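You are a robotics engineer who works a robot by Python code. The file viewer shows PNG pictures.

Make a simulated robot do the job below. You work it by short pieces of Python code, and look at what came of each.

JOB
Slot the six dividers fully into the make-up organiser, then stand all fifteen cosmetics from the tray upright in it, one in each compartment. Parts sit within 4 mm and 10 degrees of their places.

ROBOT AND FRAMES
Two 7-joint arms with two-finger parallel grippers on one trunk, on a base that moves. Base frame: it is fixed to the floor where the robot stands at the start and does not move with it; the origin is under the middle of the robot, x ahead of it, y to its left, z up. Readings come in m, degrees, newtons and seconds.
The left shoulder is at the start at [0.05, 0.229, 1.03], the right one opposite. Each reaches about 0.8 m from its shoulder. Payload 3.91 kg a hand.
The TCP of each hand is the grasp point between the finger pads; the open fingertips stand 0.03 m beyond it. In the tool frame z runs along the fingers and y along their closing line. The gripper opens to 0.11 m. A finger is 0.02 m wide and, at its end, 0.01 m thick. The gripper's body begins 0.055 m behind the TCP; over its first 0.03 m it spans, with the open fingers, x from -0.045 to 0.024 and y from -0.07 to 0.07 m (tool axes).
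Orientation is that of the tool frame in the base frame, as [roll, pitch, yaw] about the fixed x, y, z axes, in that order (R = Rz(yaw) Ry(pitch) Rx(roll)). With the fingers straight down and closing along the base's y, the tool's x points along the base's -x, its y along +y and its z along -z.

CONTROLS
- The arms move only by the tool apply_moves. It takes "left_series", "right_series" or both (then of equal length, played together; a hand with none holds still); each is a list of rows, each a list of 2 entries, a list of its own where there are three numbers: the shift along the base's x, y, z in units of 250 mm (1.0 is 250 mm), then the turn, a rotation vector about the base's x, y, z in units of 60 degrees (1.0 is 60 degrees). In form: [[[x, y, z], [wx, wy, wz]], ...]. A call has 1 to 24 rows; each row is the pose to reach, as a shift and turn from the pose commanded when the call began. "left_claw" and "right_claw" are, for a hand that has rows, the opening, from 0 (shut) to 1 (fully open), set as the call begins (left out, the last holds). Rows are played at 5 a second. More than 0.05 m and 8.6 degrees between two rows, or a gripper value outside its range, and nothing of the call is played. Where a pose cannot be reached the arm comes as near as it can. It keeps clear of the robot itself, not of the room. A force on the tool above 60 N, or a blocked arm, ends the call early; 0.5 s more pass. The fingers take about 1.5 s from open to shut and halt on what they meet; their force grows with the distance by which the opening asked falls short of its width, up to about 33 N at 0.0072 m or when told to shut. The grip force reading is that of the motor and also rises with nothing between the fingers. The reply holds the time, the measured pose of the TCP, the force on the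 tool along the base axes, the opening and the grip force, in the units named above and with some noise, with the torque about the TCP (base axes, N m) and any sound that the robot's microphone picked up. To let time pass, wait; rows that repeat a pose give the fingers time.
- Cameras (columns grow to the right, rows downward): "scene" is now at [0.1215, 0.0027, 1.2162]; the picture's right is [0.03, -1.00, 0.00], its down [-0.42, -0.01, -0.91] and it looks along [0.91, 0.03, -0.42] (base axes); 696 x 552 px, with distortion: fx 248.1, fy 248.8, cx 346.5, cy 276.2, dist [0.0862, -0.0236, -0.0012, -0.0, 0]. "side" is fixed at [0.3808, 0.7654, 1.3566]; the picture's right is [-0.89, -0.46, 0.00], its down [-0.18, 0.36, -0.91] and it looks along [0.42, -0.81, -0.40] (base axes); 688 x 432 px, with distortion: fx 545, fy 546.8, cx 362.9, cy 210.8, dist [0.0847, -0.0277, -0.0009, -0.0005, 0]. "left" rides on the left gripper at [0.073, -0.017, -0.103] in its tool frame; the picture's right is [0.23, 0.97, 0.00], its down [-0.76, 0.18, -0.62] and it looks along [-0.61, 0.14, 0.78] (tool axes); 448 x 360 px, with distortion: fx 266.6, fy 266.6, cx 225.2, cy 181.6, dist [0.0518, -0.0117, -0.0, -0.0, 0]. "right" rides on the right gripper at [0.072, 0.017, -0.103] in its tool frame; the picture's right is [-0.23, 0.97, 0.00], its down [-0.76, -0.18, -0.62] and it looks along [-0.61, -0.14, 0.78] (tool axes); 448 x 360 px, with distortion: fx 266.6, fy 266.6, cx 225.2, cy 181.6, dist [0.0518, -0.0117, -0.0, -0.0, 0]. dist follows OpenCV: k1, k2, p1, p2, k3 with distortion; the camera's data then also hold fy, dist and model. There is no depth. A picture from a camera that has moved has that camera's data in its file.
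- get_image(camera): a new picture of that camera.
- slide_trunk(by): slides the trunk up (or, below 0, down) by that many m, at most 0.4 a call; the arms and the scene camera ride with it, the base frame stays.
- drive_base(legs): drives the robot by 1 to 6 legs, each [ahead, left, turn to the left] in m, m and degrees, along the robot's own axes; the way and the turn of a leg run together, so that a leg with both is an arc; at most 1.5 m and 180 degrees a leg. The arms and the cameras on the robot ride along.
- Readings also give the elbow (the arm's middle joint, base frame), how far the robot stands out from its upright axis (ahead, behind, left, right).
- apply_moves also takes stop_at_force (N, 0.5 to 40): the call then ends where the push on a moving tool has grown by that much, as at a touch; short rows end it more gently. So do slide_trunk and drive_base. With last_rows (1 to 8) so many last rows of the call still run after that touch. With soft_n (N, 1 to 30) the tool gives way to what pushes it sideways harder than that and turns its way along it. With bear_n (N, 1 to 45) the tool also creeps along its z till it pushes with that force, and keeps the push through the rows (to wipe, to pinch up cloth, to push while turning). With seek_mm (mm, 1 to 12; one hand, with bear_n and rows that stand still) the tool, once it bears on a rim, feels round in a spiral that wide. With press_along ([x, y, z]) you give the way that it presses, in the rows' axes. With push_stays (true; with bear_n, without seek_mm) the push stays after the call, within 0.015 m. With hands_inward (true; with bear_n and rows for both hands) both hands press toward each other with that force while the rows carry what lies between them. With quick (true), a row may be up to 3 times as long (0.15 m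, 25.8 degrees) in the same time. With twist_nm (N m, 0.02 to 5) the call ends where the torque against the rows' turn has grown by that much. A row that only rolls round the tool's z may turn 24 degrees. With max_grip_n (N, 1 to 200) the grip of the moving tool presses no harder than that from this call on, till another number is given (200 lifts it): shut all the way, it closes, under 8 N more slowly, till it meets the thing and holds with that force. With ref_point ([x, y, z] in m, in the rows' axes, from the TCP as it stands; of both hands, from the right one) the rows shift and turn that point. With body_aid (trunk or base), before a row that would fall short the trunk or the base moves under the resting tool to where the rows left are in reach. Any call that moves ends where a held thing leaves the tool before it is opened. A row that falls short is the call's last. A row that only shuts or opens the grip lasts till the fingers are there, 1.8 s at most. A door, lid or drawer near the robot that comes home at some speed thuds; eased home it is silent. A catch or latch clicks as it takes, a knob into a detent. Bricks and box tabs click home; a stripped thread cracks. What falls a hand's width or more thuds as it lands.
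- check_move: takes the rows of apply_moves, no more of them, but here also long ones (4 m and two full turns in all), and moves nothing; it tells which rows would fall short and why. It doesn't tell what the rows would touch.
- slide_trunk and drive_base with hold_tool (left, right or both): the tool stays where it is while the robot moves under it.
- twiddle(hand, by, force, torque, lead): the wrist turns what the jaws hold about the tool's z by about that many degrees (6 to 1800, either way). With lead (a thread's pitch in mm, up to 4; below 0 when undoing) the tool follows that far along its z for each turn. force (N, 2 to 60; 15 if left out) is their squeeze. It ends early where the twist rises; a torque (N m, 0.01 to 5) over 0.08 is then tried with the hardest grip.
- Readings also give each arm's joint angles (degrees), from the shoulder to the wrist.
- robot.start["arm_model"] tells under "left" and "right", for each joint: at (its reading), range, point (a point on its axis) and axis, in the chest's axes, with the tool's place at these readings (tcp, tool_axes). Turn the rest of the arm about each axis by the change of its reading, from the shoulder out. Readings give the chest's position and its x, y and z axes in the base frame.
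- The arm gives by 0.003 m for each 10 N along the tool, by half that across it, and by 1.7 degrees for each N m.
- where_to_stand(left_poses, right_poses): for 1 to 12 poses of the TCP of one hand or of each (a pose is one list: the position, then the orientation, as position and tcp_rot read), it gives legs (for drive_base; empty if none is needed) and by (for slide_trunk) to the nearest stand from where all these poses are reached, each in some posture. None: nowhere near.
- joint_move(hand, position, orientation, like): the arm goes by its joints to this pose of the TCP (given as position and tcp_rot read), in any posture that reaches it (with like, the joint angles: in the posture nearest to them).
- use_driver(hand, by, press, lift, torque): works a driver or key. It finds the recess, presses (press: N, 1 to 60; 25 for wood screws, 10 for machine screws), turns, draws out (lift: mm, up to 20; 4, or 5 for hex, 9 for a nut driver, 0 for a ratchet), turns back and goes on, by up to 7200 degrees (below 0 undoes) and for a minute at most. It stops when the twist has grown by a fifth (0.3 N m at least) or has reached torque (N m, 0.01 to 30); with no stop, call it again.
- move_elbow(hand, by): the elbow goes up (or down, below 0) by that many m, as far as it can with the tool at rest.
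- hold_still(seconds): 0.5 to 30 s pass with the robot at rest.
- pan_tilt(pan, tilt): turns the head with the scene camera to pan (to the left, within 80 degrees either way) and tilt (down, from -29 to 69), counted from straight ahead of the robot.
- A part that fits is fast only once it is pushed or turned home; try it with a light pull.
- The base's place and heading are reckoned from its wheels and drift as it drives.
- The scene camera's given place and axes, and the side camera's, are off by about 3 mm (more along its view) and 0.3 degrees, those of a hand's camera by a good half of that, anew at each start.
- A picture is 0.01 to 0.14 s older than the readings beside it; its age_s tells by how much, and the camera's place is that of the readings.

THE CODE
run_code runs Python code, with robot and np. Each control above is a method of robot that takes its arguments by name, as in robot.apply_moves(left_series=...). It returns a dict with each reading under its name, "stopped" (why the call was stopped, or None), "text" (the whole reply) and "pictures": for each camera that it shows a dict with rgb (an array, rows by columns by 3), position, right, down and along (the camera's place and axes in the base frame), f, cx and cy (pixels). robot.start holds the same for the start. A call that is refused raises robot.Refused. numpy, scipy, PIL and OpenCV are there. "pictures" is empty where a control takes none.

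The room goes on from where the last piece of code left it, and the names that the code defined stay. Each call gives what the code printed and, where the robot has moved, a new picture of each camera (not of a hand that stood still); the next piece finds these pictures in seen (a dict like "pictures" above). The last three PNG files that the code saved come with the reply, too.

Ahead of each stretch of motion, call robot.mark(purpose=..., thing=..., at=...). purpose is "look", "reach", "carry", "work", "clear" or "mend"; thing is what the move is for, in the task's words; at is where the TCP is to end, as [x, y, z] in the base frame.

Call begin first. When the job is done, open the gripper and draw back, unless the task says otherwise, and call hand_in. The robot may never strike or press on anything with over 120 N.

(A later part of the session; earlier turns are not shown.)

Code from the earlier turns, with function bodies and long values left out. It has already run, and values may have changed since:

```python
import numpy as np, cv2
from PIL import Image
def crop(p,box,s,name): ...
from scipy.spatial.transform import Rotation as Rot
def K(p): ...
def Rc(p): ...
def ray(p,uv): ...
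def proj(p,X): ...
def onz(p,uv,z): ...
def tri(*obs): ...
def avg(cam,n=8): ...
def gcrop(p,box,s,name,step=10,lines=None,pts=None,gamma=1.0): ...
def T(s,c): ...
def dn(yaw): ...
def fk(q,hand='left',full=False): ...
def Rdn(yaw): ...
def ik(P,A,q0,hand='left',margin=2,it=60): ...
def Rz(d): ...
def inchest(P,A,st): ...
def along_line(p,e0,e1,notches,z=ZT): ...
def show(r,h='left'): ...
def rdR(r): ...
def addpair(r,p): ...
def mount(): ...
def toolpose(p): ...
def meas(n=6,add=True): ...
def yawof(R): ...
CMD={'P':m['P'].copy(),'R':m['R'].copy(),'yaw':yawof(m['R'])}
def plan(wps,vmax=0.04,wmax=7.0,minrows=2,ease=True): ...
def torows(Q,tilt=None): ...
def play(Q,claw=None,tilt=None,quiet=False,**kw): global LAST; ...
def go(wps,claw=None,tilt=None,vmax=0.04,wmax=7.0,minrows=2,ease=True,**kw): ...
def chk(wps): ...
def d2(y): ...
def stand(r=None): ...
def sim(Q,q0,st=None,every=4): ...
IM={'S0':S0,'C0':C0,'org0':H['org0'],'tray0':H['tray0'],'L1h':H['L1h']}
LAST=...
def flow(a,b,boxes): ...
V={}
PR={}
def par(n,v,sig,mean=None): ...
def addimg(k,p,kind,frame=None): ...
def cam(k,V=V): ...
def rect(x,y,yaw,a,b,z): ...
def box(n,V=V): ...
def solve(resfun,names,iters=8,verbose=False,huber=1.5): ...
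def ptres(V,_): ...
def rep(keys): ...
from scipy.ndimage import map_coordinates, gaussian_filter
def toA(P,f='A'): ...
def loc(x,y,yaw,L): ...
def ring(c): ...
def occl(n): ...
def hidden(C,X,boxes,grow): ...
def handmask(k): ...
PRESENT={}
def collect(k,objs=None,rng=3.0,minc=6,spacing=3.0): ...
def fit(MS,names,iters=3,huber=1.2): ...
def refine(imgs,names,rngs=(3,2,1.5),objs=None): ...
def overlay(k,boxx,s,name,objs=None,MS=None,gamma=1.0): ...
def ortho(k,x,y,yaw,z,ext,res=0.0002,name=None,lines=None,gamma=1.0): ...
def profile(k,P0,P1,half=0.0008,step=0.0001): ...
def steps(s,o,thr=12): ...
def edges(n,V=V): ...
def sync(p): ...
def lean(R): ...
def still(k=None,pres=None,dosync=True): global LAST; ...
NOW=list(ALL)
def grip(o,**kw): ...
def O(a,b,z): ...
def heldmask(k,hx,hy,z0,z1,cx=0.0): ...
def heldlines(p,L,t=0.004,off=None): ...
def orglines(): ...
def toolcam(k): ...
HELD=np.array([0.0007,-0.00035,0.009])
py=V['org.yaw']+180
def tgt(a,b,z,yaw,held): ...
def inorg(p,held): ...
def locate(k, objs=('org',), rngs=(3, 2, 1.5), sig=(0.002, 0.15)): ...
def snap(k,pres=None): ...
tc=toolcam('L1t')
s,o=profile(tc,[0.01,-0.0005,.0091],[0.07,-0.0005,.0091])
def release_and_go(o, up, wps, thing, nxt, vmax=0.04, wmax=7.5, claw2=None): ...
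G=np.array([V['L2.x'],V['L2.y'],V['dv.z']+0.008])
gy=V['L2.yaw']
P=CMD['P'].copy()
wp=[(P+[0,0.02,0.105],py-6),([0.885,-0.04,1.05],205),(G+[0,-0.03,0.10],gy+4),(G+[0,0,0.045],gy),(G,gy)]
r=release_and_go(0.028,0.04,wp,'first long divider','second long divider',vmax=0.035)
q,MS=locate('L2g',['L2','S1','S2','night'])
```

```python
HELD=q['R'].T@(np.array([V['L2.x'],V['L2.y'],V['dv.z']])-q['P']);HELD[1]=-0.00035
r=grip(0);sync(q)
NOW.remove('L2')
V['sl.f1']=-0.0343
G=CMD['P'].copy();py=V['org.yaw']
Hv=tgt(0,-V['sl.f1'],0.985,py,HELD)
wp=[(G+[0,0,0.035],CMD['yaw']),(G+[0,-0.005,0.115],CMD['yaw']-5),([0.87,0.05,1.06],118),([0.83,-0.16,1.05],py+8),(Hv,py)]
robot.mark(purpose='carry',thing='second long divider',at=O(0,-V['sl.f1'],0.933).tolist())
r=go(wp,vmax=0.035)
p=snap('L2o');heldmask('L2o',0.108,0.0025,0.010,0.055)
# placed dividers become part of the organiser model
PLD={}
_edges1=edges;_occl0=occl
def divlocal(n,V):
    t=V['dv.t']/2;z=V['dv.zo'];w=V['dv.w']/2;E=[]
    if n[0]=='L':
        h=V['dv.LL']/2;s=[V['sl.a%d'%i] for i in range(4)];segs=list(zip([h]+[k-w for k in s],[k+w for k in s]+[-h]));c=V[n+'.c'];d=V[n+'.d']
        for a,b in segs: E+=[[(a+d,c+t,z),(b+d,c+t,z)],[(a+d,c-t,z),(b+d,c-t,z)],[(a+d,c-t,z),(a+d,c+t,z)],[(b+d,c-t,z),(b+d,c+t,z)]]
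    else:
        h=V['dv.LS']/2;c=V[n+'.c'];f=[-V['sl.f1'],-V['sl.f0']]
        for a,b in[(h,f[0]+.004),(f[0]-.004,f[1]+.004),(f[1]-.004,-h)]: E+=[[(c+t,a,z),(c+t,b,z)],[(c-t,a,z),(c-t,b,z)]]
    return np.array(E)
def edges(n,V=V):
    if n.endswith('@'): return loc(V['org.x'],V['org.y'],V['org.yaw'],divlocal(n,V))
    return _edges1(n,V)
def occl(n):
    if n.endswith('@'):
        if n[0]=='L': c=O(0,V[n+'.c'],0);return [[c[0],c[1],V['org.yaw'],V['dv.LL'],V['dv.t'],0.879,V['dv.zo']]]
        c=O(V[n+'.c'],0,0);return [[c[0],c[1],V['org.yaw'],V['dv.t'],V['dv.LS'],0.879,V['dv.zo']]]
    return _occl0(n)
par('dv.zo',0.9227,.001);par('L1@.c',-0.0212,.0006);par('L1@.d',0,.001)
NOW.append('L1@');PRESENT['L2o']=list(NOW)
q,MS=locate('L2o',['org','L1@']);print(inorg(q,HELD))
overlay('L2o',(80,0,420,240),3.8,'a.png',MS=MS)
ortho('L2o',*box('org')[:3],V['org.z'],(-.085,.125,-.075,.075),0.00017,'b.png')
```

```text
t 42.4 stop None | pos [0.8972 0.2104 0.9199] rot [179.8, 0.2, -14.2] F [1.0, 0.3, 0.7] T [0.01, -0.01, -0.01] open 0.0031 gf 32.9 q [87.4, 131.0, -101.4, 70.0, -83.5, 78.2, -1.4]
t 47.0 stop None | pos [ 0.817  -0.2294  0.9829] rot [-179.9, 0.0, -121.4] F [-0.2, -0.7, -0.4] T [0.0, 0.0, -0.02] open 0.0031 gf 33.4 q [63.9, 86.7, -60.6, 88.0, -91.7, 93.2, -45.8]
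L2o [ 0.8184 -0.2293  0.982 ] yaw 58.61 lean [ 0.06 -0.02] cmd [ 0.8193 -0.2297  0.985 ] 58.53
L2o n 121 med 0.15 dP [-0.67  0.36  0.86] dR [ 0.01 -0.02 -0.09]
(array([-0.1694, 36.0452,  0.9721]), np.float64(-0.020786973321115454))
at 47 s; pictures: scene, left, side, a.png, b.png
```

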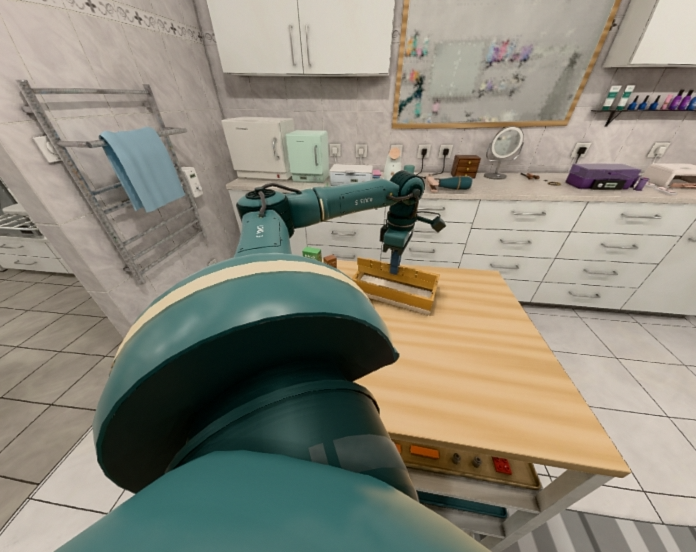

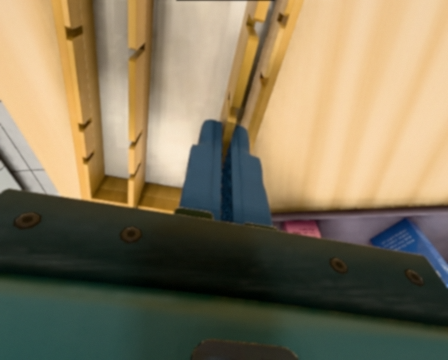

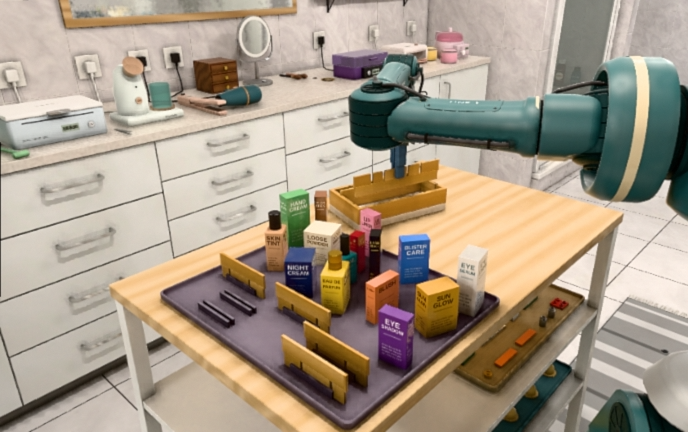

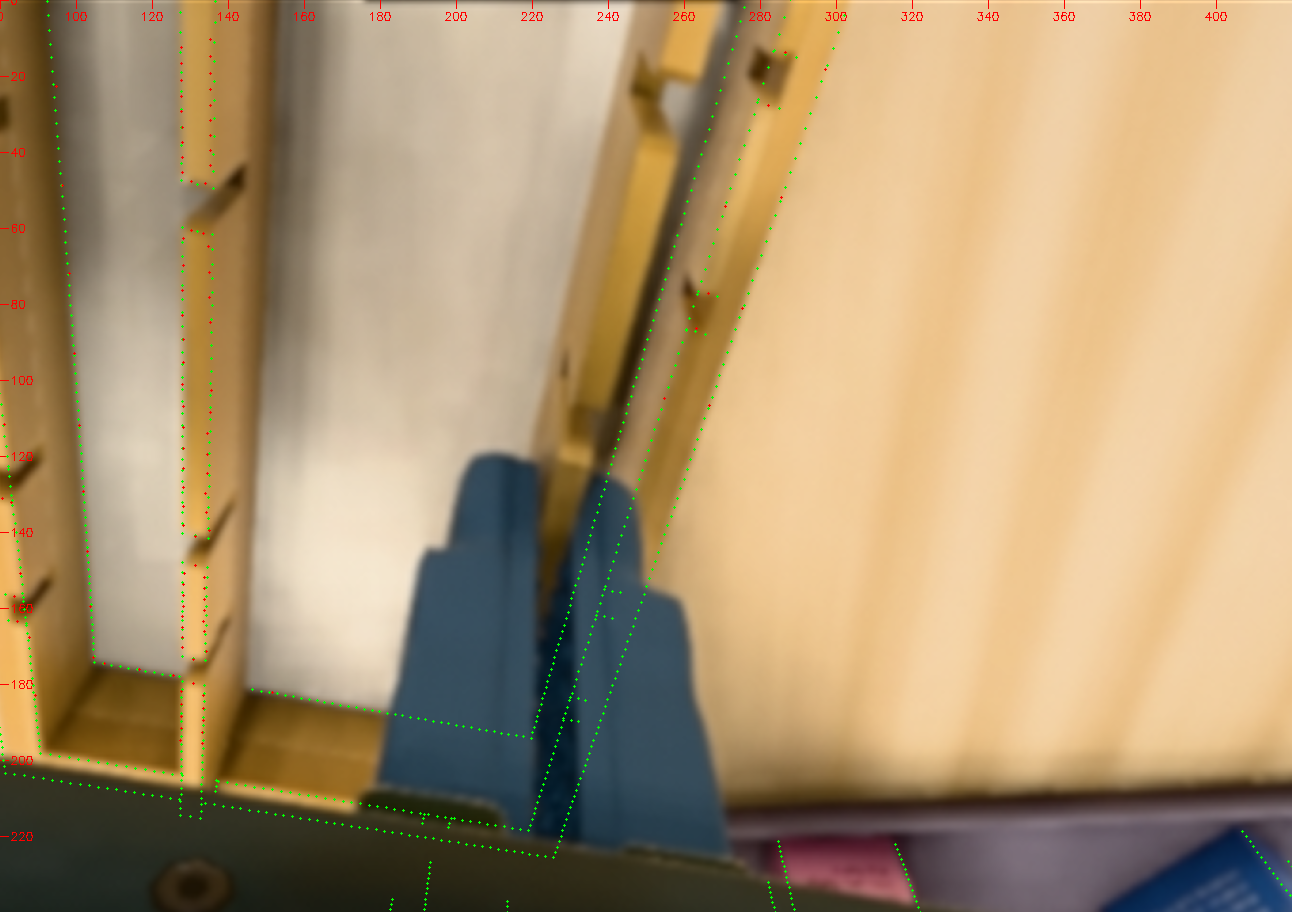

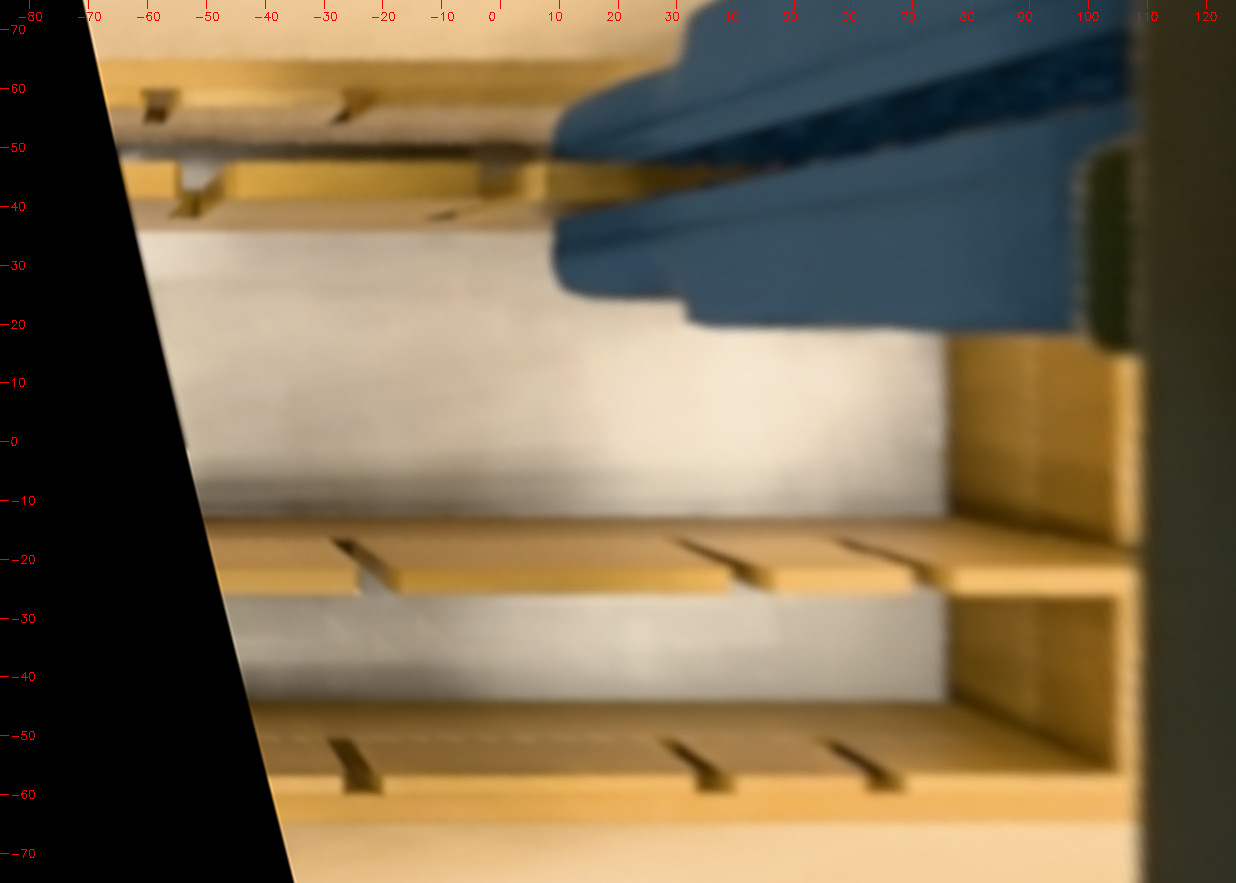

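```python
IMGS=['S0','C0','org0','tray0','L1h','L1g','L1o','L1p','L1s','L2g','L2o']
def allnames(imgs): return [n for n in V if '_c' not in n or n.rsplit('_c',1)[0] in imgs]
for k in IM:
    if IM[k]['kind']=='hand':
        for i in range(6): PR['%s_c%d'%(k,i)]=(0,0.0007 if i<3 else np.radians(0.07))
sd,MS=refine(IMGS,allnames(IMGS),rngs=(2,1.5))
rep(['he','A','dv','sl','org.','L1@','L2.','L2o_'])
def corrected(k):
    names=['%s_c%d'%(k,i) for i in range(6)];c=cam(k);V2=dict(V);V2.update({n:0 for n in names});c0=cam(k,V2)
    dR=Rc(c).T@Rc(c0);p=IM[k];return dict(P=c['position']+dR@(p['P']-c0['position']),R=dR@p['R'])
def toolcam(k):
    c=cam(k);p=corrected(k);q=dict(c);R=p['R']
    q.update(position=R.T@(c['position']-p['P']),right=R.T@c['right'],down=R.T@c['down'],along=R.T@c['along']);return q
for a in(-.1062,-.1068,-.1074):
    s,o=profile('L1o',O(a,.025,V['org.z']),O(a,.045,V['org.z']),half=0.0003);print('near slot',[(round(float(x+.025)*1000,2),int(b)) for x,b in steps(s,o,4)])
q=corrected('L2g');HELD=q['R'].T@(np.array([V['L2.x'],V['L2.y'],V['dv.z']])-q['P']);print(HELD)
tc=toolcam('L2o')
for x in(0.048,0.04,0.032):
    s,o=profile(tc,[x,-.008,HELD[2]],[x,.008,HELD[2]],half=0.002);print(x,[(round(float(a-.008)*1000,2),int(b)) for a,b in steps(s,o,6)])
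for k in('L2g','L2o'):
    tc=toolcam(k);s,o=profile(tc,[0.01,0.0,HELD[2]],[0.07,0.0,HELD[2]]);print('len',[(round(float(a+.01)*1000,2),int(b)) for a,b in steps(s,o,8)])
q=corrected('L2o');print(inorg(q,HELD))
```

```text
n 2478 median px 0.15562152378392569
he ['0.0018', '-0.0000', '-0.0007', '0.0009', '0.0005', '-0.0011']
A ['-0.0007', '0.0032', '0.0101']
dv ['0.9086', '0.0044', '0.2164', '0.1201', '0.0063', '0.9229']
sl ['0.0654', '0.0364', '-0.0235', '-0.0573', '0.0212', '-0.0350']
org. ['0.8490', '-0.2479', '58.6538', '0.2268', '0.1300', '0.9134', '0.0081', '0.8788', '0.0067']
L1@ ['-0.0212', '-0.0000']
L2. ['0.8963', '0.2097', '165.5448']
L2o_ ['0.0005', '0.0003', '-0.0006', '-0.0002', '0.0003', '0.0001']
near slot [(31.0, -34), (37.3, 26)]
near slot [(30.9, -31), (37.4, 24)]
near slot [(30.9, -26), (37.5, 19)]
[-0.0004  0.0002  0.0109]
0.048 [(-5.4, -32), (-2.6, -6), (-1.3, 9), (2.5, -66), (4.6, 43), (6.4, 17)]
0.04 [(-5.5, -30), (-2.2, -10), (2.5, -64), (4.5, 59), (7.2, -22)]
0.032 [(-5.4, -25), (-4.4, -24), (-3.2, 19), (-1.9, -22), (2.5, -53), (4.5, 62), (6.2, 14)]
len [(10.8, 20), (19.8, -24), (21.7, -43), (26.3, 79), (53.8, -39), (55.1, -54), (59.8, 72), (66.4, -101)]
len [(19.3, 37), (21.7, -28), (26.9, 17), (54.1, -17), (55.4, -26), (57.4, 33), (60.1, -33), (61.1, 43), (66.4, -84)]
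(array([ 0.0843, 36.5237,  0.9717]), np.float64(-0.04029279874873026))
at 47 s; pictures: none, as the robot has not moved
```

```python
par('sl.f1',-0.03415,.0002)
HELD=np.array([-0.0004,0.00025,0.0109]);py=V['org.yaw']
sync(q)
r=go([(tgt(0,-V['sl.f1'],0.972,py,HELD),py),(tgt(0,-V['sl.f1'],0.949,py,HELD),py)],vmax=0.006,ease=False,stop_at_force=4)
p=snap('L2p');heldmask('L2p',0.108,0.0025,0.010,0.055)
q,MS=locate('L2p',['org','L1@']);print(inorg(q,HELD),lean(q['R']))
```

```text
t 49.2 stop stopped in row 6 (left hand): the force on the tool changed by as much as was asked; the commanded pose now lies on the row's line, as far along as the tool got | pos [ 0.8197 -0.2294  0.9516] rot [180.0, -0.4, -121.5] F [-0.5, 0.6, 0.4] T [0.0, 0.05, 0.03] open 0.0031 gf 32.5 q [60.5, 86.4, -62.5, 87.1, -91.5, 87.6, -46.4]
L2p [ 0.8201 -0.2309  0.9516] yaw 58.44 lean [0.03 0.52] cmd [ 0.8197 -0.2294  0.9516] 58.65
L2p n 108 med 0.25 dP [ 0.37  0.23 -0.32] dR [-0.05 -0.08  0.05]
(array([ 0.127 , 33.6133,  0.9404]), np.float64(-0.17268104256329053)) [ 0.1283  0.5117 -0.0006]
at 49 s; pictures: scene, left, side
```

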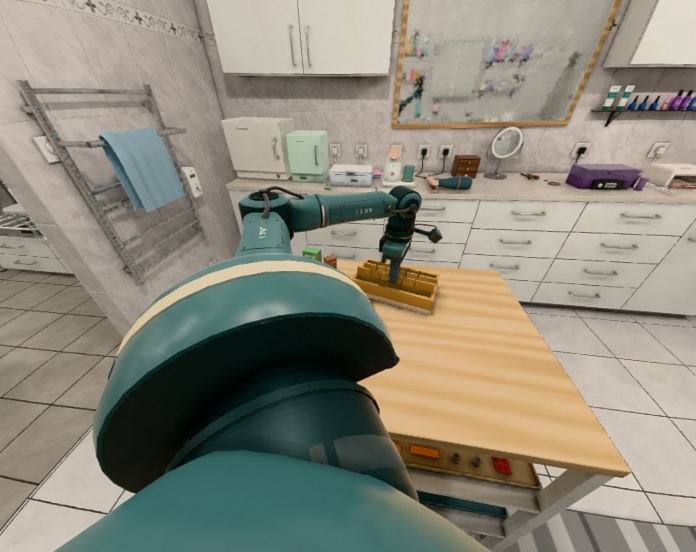

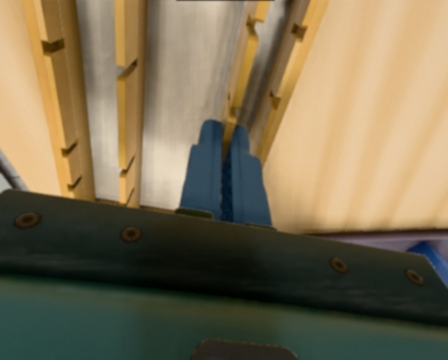

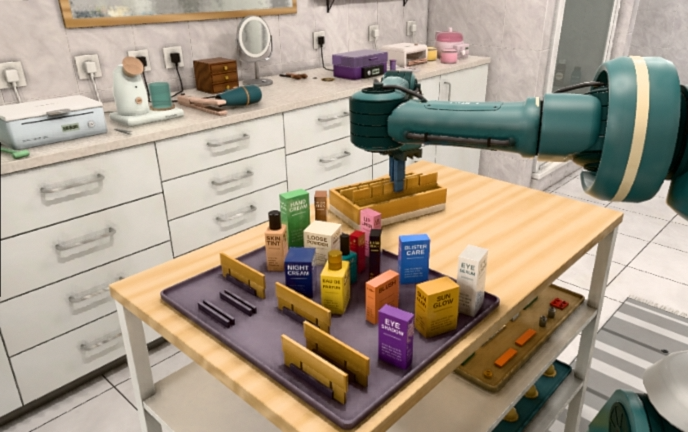

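```python
S=avg('side');addimg('sL2p',S,'side2','A')
a=gcrop(cam('sL2p'),(320,150,460,235),9,'a.png',lines=[heldlines(q,V['dv.LL'])])
gcrop(S,(320,150,460,235),9,'b.png')
i1=gcrop(IM['L2o'],(190,0,310,170),5,None);i2=gcrop(IM['L2p'],(190,0,310,170),5,None)
Image.fromarray(np.hstack([i1,i2])).save('c.png')
```

```text
at 49 s; pictures: a.png, b.png, c.png
```

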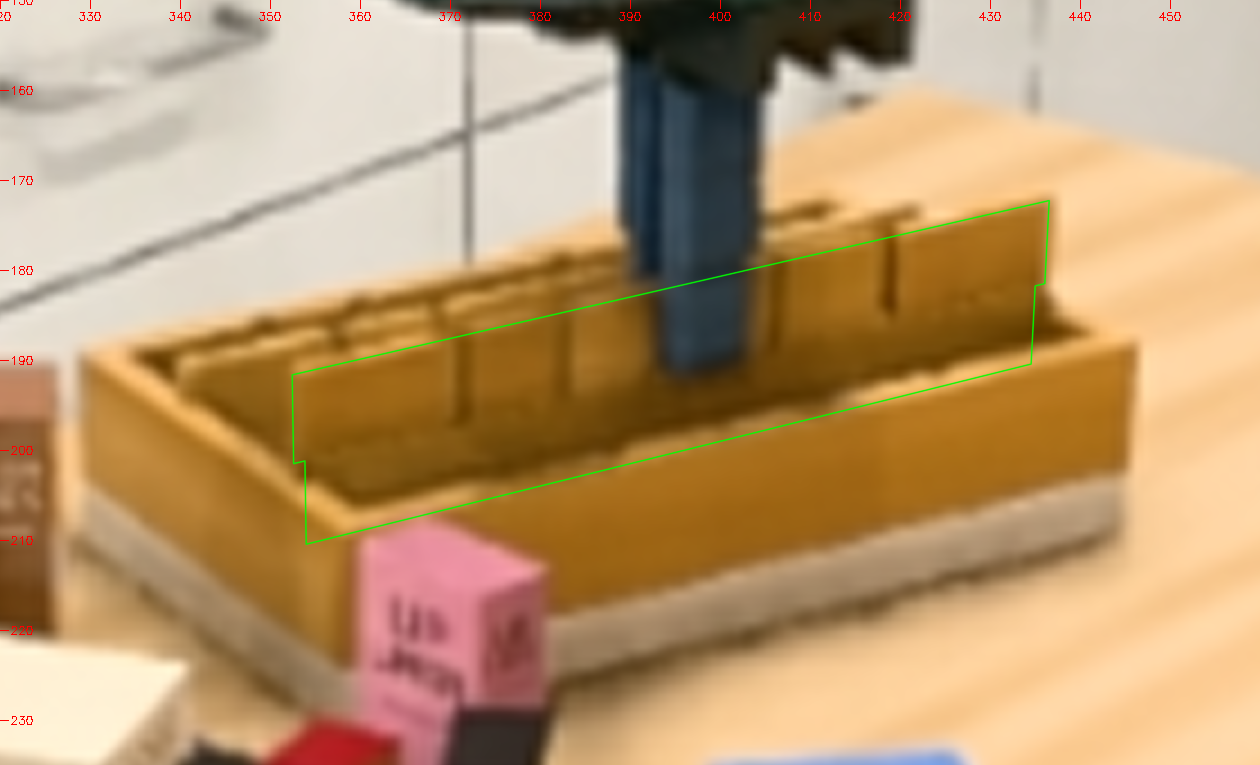

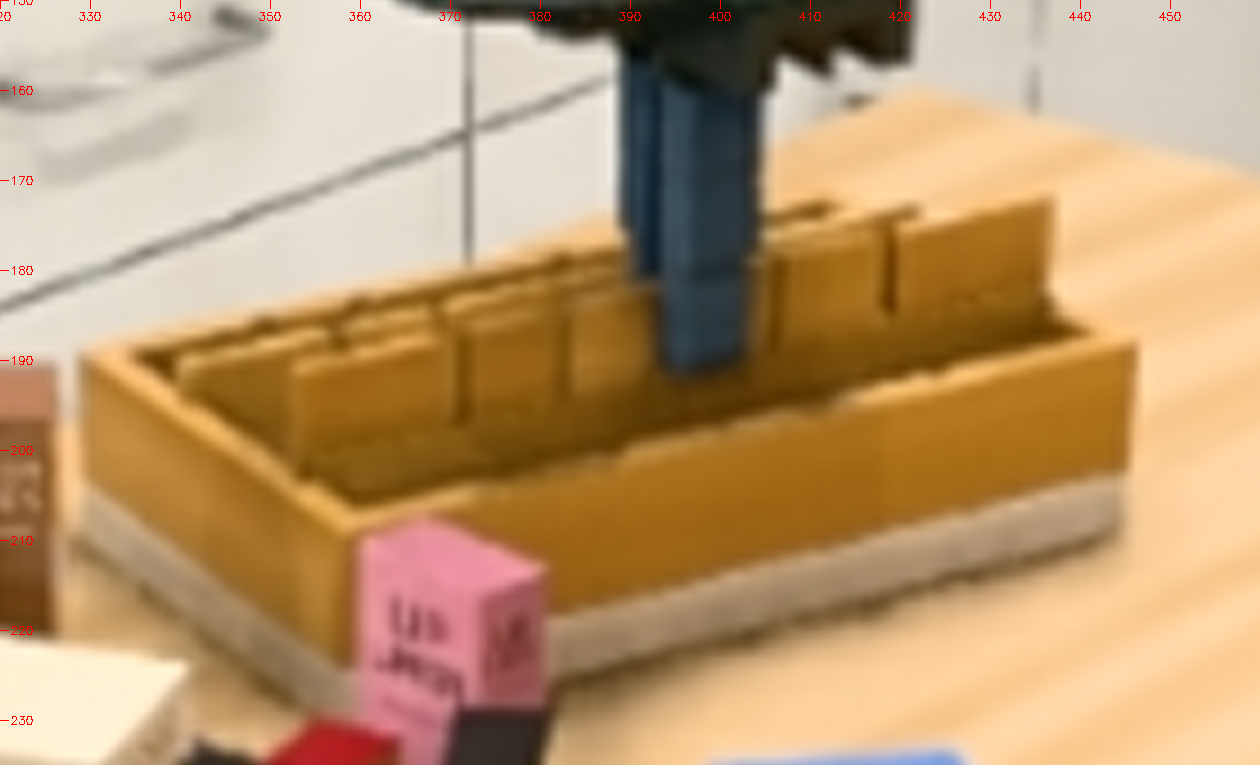

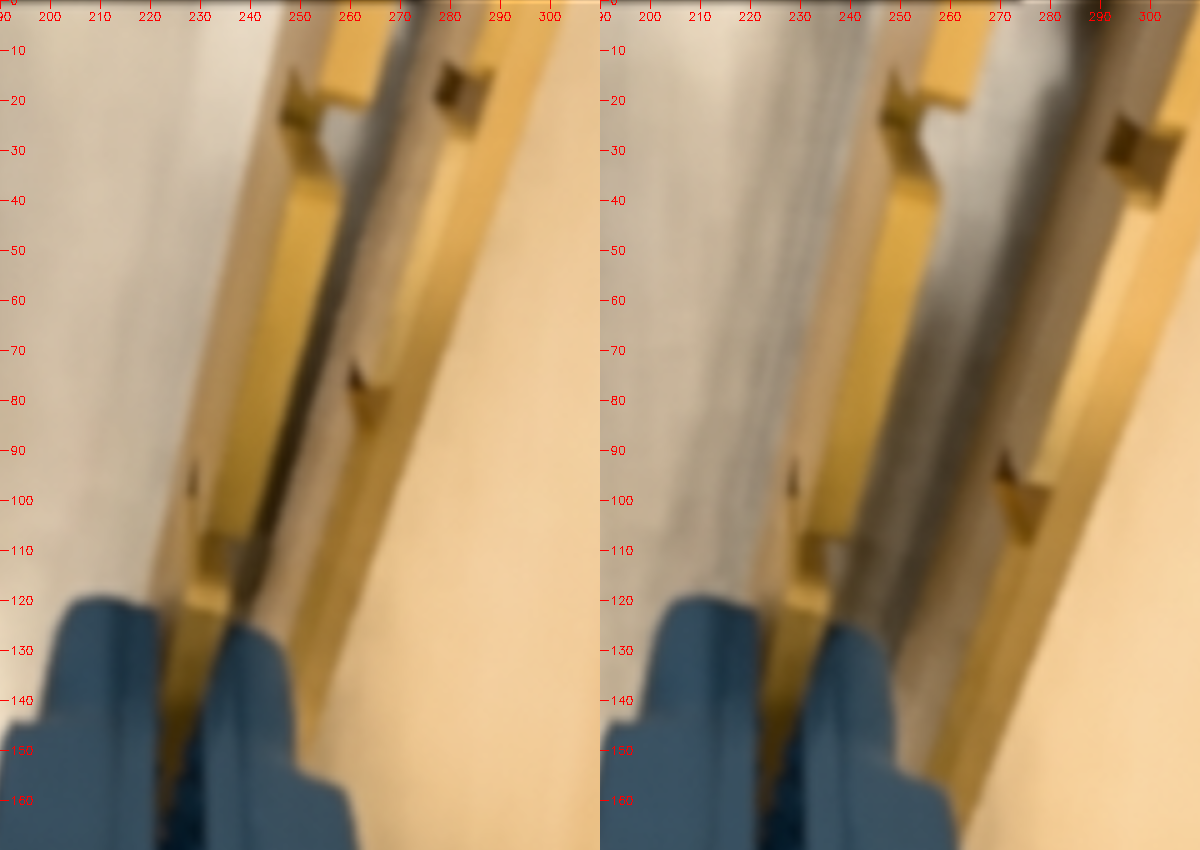

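```python
sync(q)
Q=plan([(tgt(0,-V['sl.f1'],0.948,py,HELD),py)],vmax=0.004,minrows=1,ease=False)
def play2(Q,nlev=1,**kw):
    # like play, but the lean is taken out within the first rows
    global LAST
    R0=CMD['R'];E0=np.radians(lean(R0));rows=[]
    for i,w in enumerate(Q):
        a=min(1,(i+1)/nlev);R=Rdn(w[3])@Rot.from_rotvec((1-a)*E0).as_matrix()
        rows.append([((w[:3]-CMD['P'])/0.25).tolist(),(Rot.from_matrix(R@R0.T).as_rotvec(degrees=True)/60).tolist()])
    r=robot.apply_moves(left_series=rows,**kw);LAST=r;show(r)
    CMD.update(P=Q[-1][:3].copy(),R=R,yaw=Q[-1][3])
    if r['stopped'] or 'bear_n' in kw: CMD['P'][2]=r['left_position'][2]
    return r
def down(T,y,zs,**kw): return play2(np.array([np.r_[T[:2],z,y] for z in zs]),**kw)
T=tgt(0,-V['sl.f1'],0,py,HELD)
r=down(T,py,np.arange(0.949,0.9275,-0.003),stop_at_force=8)
p=snap('L2s');heldmask('L2s',0.108,0.0025,0.010,0.055)
q,MS=locate('L2s',['org','L1@']);print(inorg(q,HELD),lean(q['R']))
gcrop(avg('side'),(320,150,460,235),9,'b.png')
```

```text
t 50.5 stop stopped in row 4 (left hand): the force on the tool changed by as much as was asked; the commanded pose now lies on the row's line, as far along as the tool got | pos [ 0.8197 -0.231   0.9483] rot [-180.0, 0.3, -121.4] F [-0.8, 0.0, -0.1] T [-0.02, 0.02, 0.01] open 0.0031 gf 33.1 q [60.3, 85.9, -62.4, 87.0, -92.2, 88.0, -45.9]
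L2s [ 0.8197 -0.2304  0.9488] yaw 58.61 lean [-0.16 -0.31] cmd [ 0.8199 -0.2306  0.9483] 58.65
L2s n 109 med 0.24 dP [-0.2  -1.02 -0.  ] dR [-0.07 -0.1  -0.  ]
(array([-0.8864, 33.987 ,  0.9379]), np.float64(-0.04308879919137354)) [-0.0385 -0.3033 -0.0001]
at 50 s; pictures: scene, side, b.png
```

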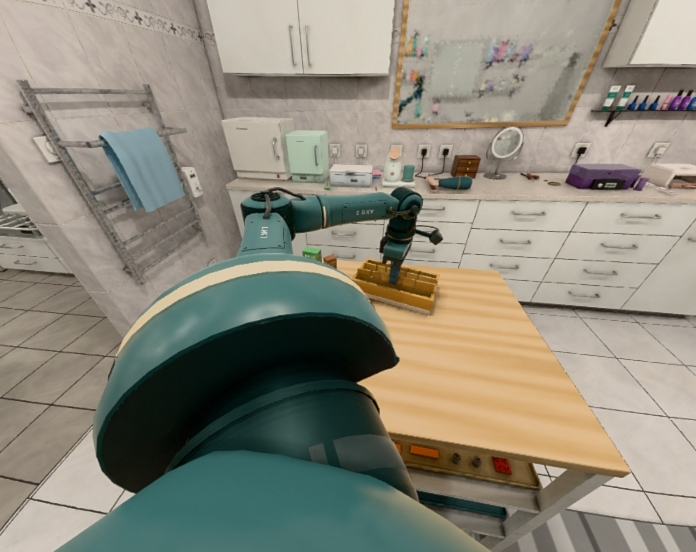

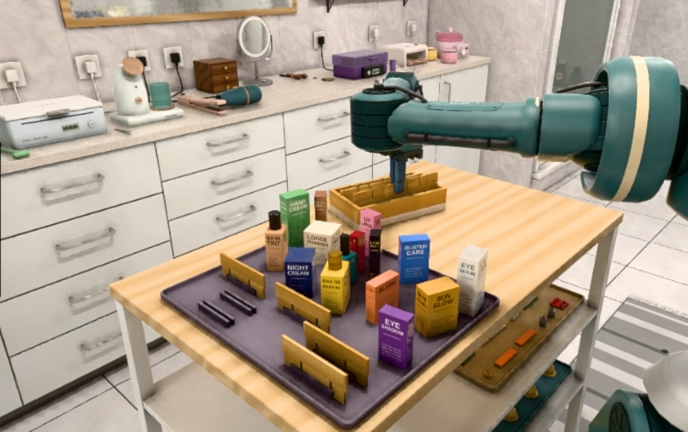

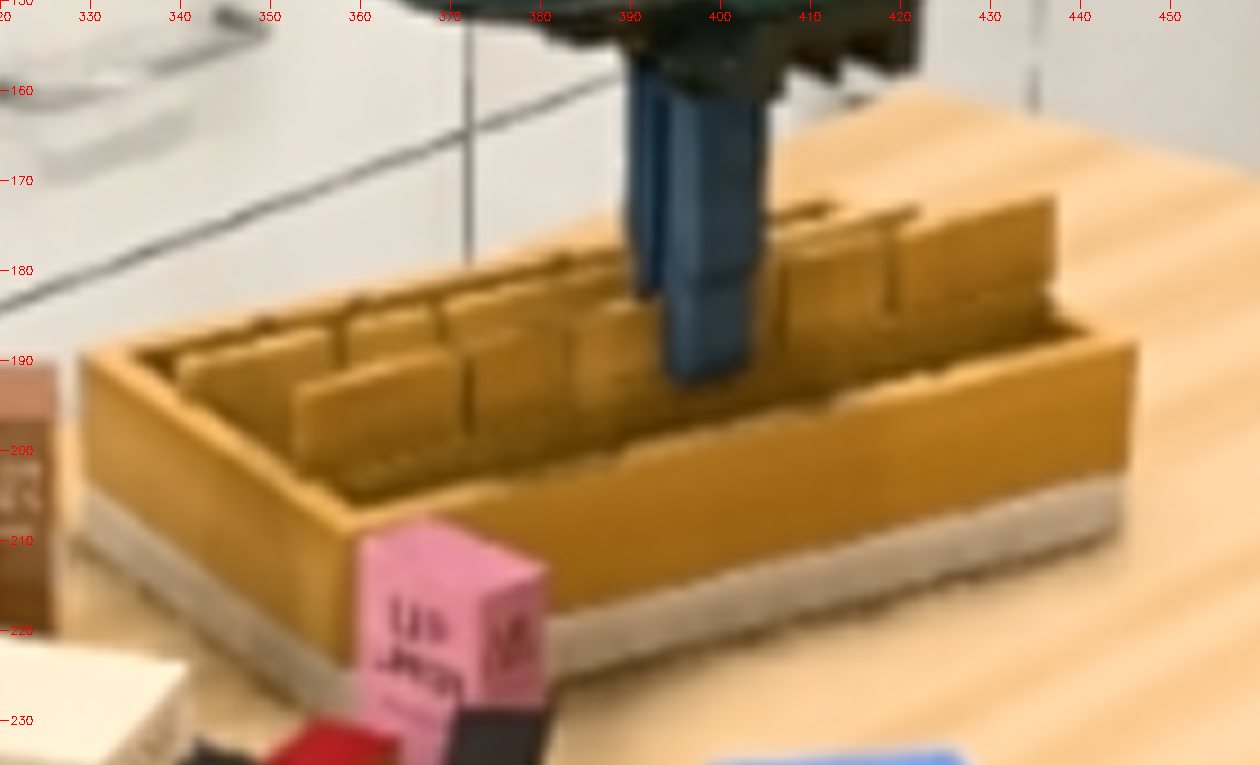

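```python
for k,zt in(('L2o',0.9717),('L2p',0.9409),('L2s',0.9395)):
    q_=corrected(k);b0=inorg(q_,HELD)[0][1]/1000
    s,o=profile(k,O(-.075,b0,zt),O(-.01,b0,zt));print(k,'held',[(round(float(x-.075)*1000,2),int(b)) for x,b in steps(s,o,8)])
    s,o=profile(k,O(-.075,.0585,V['org.z']),O(-.01,.0585,V['org.z']),half=.0005);print('  wall',[(round(float(x-.075)*1000,2),int(b)) for x,b in steps(s,o,8)])
    s,o=profile(k,O(-.075,-.0212,V['dv.zo']),O(.07,-.0212,V['dv.zo']),half=.0005);print('  L1',[(round(float(x-.075)*1000,2),int(b)) for x,b in steps(s,o,8)])
i1=gcrop(IM['L2p'],(190,0,320,170),5,None);i2=gcrop(IM['L2s'],(190,0,320,170),5,None)
Image.fromarray(np.hstack([i1,i2])).save('c.png')
overlay('L2s',(20,0,340,230),4,'a.png',MS=MS)
C=avg('scene');gcrop(C,(345,245,450,320),12,'b.png')
```

```text
L2o held [(-66.8, 85), (-61.5, -42), (-60.4, 37), (-57.7, -33), (-55.7, 23), (-54.4, 17), (-27.2, -17), (-22.1, 28), (-19.6, -36)]
  wall [(-60.9, -34), (-54.1, 35), (-26.7, -25), (-20.9, 10)]
  L1 [(-27.2, -23), (-23.1, -15), (-20.1, 17), (33.8, -26), (37.7, 16), (39.9, 24), (62.4, -35), (66.5, 14), (68.8, 22)]
L2p held [(-66.7, 87), (-61.4, -45), (-60.3, 50), (-57.6, -50), (-55.6, 26), (-54.3, 22), (-27.4, -16), (-22.1, 29), (-19.7, -34)]
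  wall [(-60.7, -51), (-55.4, 42), (-54.0, 46), (-26.9, -50), (-20.0, 23)]
  L1 [(-27.2, -20), (-23.6, -21), (-20.1, 25), (33.7, -37), (37.3, 18), (40.0, 29), (62.2, -45), (65.4, -13)]
L2s held [(-68.0, 87), (-61.9, -27), (-60.9, 48), (-58.7, -44), (-56.1, 34), (-54.9, 18), (-27.8, -10), (-22.9, 27), (-20.3, -27), (-17.6, -8)]
  wall [(-60.7, -46), (-55.5, 33), (-53.9, 52), (-26.8, -41), (-20.1, 25)]
  L1 [(-27.1, -23), (-23.8, -19), (-21.7, 11), (-20.1, 15), (33.6, -35), (37.3, 21), (39.8, 23), (62.5, -51)]
at 50 s; pictures: c.png, a.png, b.png
```

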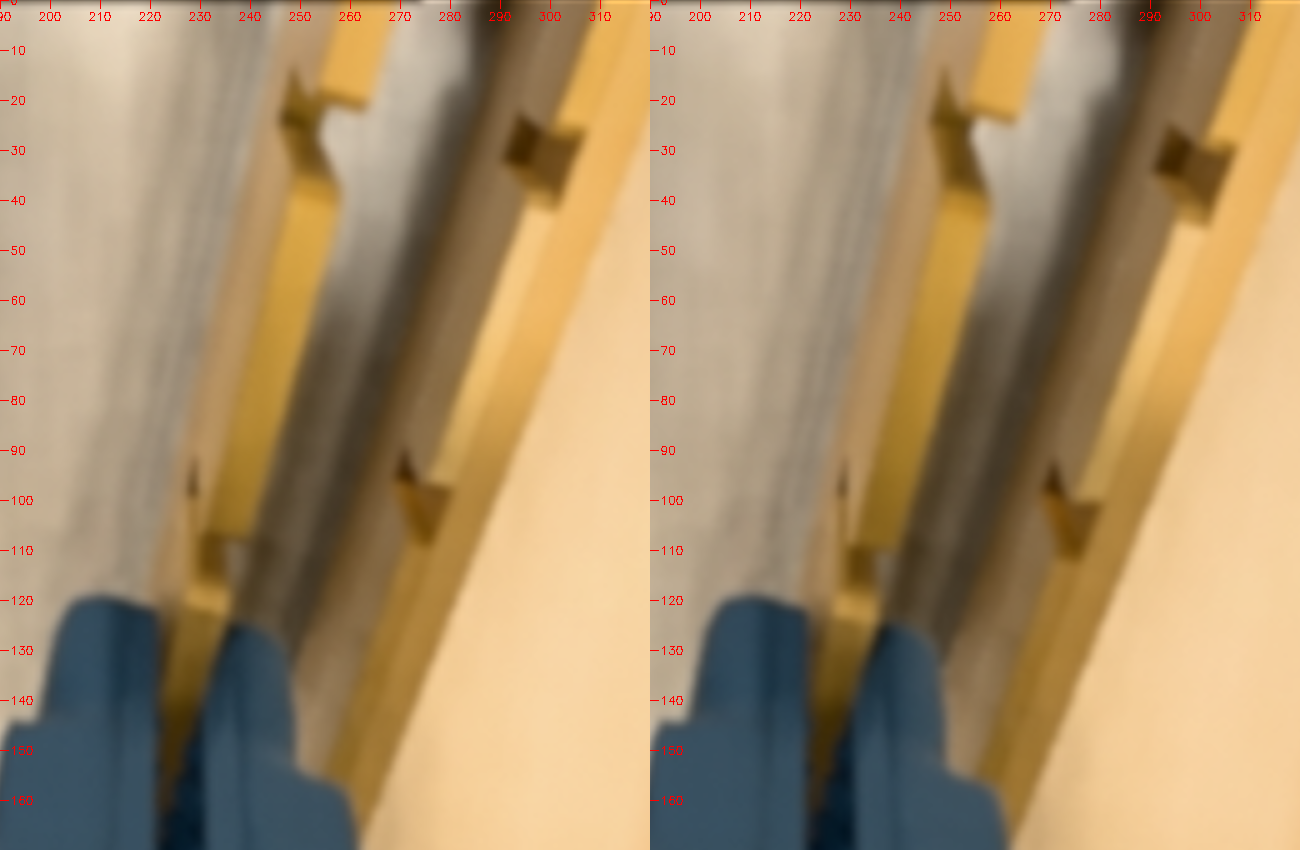

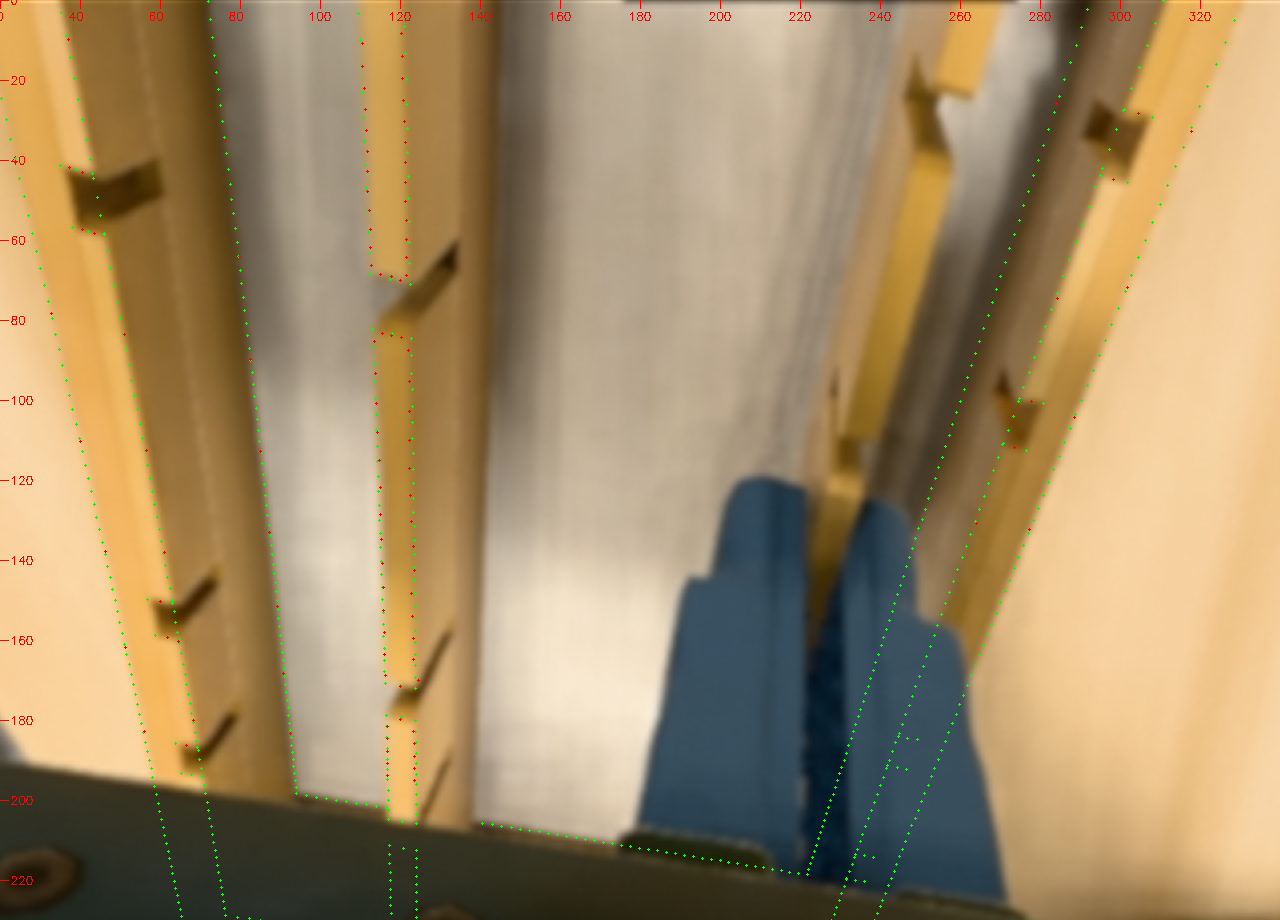

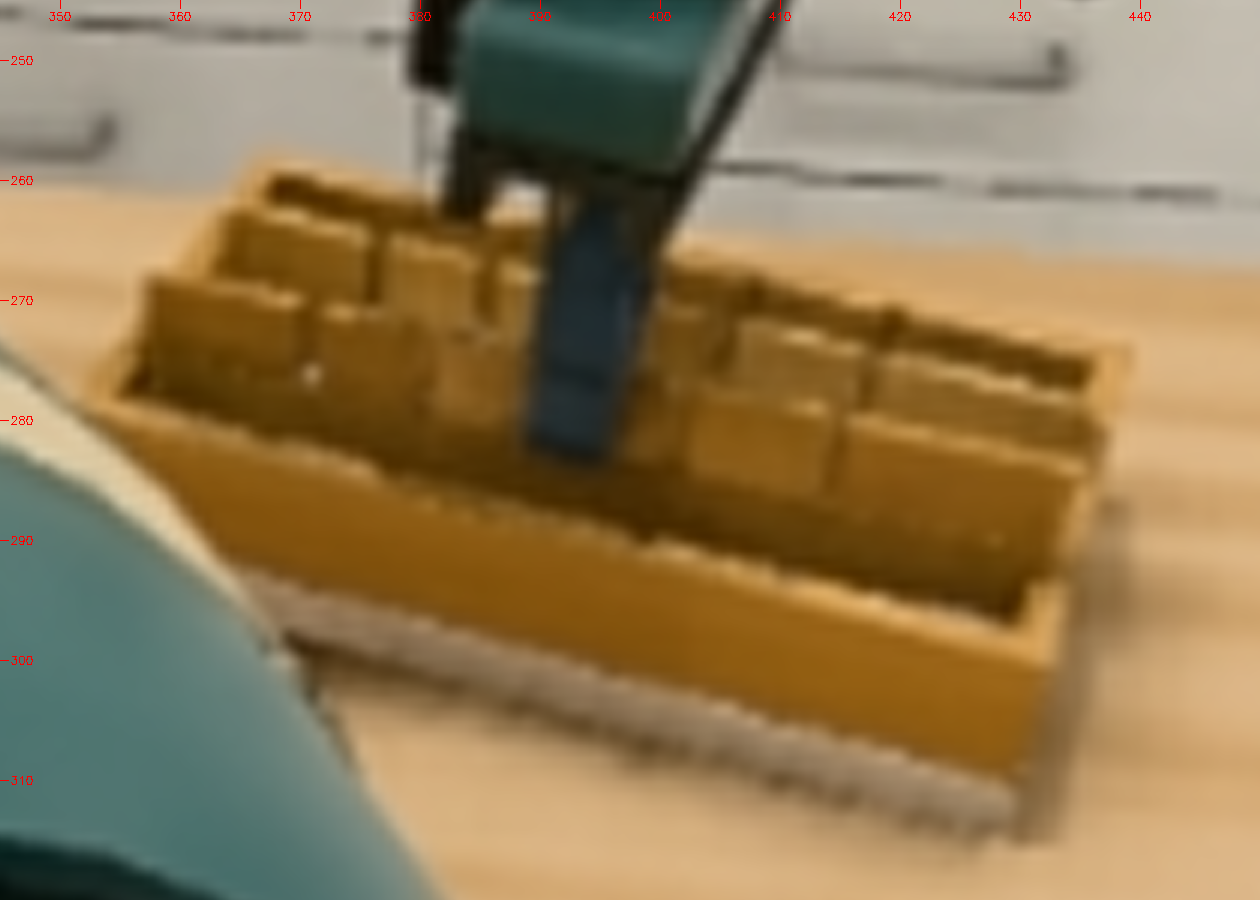

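```python
S=avg('side',10);addimg('sL2s',S,'side2','A')
def ztop(k,a,b,z0=0.915,z1=0.955,da=0.006):
    c=cam(k) if isinstance(k,str) else k
    z=np.arange(z0,z1,0.0001);o=0
    for aa in np.linspace(a-da,a+da,13):
        u=proj(c,np.array([O(aa,b,zz) for zz in z]));o=o+np.stack([map_coordinates(c['rgb'][...,ch].astype(float),[u[:,1],u[:,0]],order=3) for ch in range(3)],-1)/13
    return [(round(float(z0+x),4),int(g)) for x,g in steps(z-z0,o,3)]
for k in('sL2p','sL2s'):
    for a in(0.095,0.08,0.05,-0.04,-0.08,-0.095): print(k,a,ztop(k,a,0.036,0.925,0.95))
for a in(0.095,0.08,0.05): print('L1',a,ztop('sL2s',a,-0.019,0.912,0.935))
```

```text
sL2p 0.095 [(0.9402, 16), (0.9437, -19), (0.9474, 14), (0.9495, -4)]
sL2p 0.08 [(0.9404, 22), (0.9439, -17), (0.9473, 14), (0.9495, -9)]
sL2p 0.05 [(0.9408, 9), (0.9444, -7), (0.9478, 13)]
sL2p -0.04 [(0.9422, 11), (0.9479, 16)]
sL2p -0.08 [(0.9424, 24)]
sL2p -0.095 [(0.9428, 22)]
sL2s 0.095 [(0.935, 19), (0.9388, -18), (0.9474, 9), (0.9495, -5)]
sL2s 0.08 [(0.9356, 17), (0.9395, -12), (0.9472, 14), (0.9495, -9)]
sL2s 0.05 [(0.9367, 4), (0.9477, 15)]
sL2s -0.04 [(0.9408, 14), (0.9442, -5), (0.9478, 19)]
sL2s -0.08 [(0.9427, 21)]
sL2s -0.095 [(0.943, 23)]
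L1 0.095 [(0.9222, 19), (0.9259, -26), (0.9303, 32)]
L1 0.08 [(0.9128, -4), (0.9225, 21), (0.9262, -31), (0.9305, 27)]
L1 0.05 [(0.9139, -13), (0.9222, 14), (0.926, -23), (0.9304, 31)]
at 50 s; pictures: none, as the robot has not moved
```

```python
sync(q)
HELD=q['R'].T@(O(-0.0014,0.034,0.9394)-q['P']);print(HELD)
TILT=np.array([0,-2.7,0]);Rt=Rdn(py)@Rot.from_rotvec(TILT,degrees=True).as_matrix()
T=O(0.0002,0.03415,0.9435)-Rt@HELD
robot.mark(purpose='mend',thing='second long divider',at=T.tolist())
r=go([(T,py)],tilt=TILT,minrows=3,ease=False)
p=snap('L2t');heldmask('L2t',0.108,0.0025,0.006,0.055)
q,MS=locate('L2t',['org','L1@']);print(inorg(q,HELD),lean(q['R']))
S=avg('side',10);addimg('sL2t',S,'side2','A')
for a in(0.095,0.08,-0.08,-0.095): print(a,ztop('sL2t',a,0.036,0.93,0.952))
k='L2t';zt=inorg(q,HELD)[0][2];b0=inorg(q,HELD)[0][1]/1000
s,o=profile(k,O(-.075,b0,zt),O(-.01,b0,zt));print(k,'held',[(round(float(x-.075)*1000,2),int(b)) for x,b in steps(s,o,8)])
s,o=profile(k,O(-.075,.0585,V['org.z']),O(-.01,.0585,V['org.z']),half=.0005);print('  wall',[(round(float(x-.075)*1000,2),int(b)) for x,b in steps(s,o,8)])
```

```text
[0.0001 0.0003 0.0094]
t 51.2 stop None | pos [ 0.8192 -0.2287  0.9534] rot [-179.9, 3.0, -121.4] F [-0.4, 0.0, 0.4] T [0.03, -0.03, 0.01] open 0.0031 gf 33.1 q [61.0, 85.1, -62.1, 87.4, -94.5, 90.8, -44.8]
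L2t [ 0.8207 -0.2301  0.9528] yaw 58.60 lean [-0.01 -2.88] cmd [ 0.82   -0.2303  0.9529] 58.65
L2t n 115 med 0.27 dP [-1.02  0.17  0.12] dR [-0.06 -0.12  0.04]
(array([ 0.4283, 34.6194,  0.9436]), np.float64(-0.00708761308479211)) [ 0.1222 -2.8917  0.0031]
0.095 [(0.9429, 18), (0.9462, -10), (0.9506, -13)]
0.08 [(0.9431, 14), (0.9477, 4), (0.9508, -23)]
-0.08 [(0.9429, 23)]
-0.095 [(0.9429, 22)]
L2t held [(-74.0, -16), (-66.5, 82), (-60.4, -32), (-59.4, 33), (-57.3, -27), (-54.6, 20), (-21.5, 24), (-18.9, -27), (-16.2, -8)]
  wall [(-60.7, -51), (-55.3, 36), (-53.9, 46), (-26.8, -42), (-20.1, 21)]
at 51 s; pictures: scene, left, side
```

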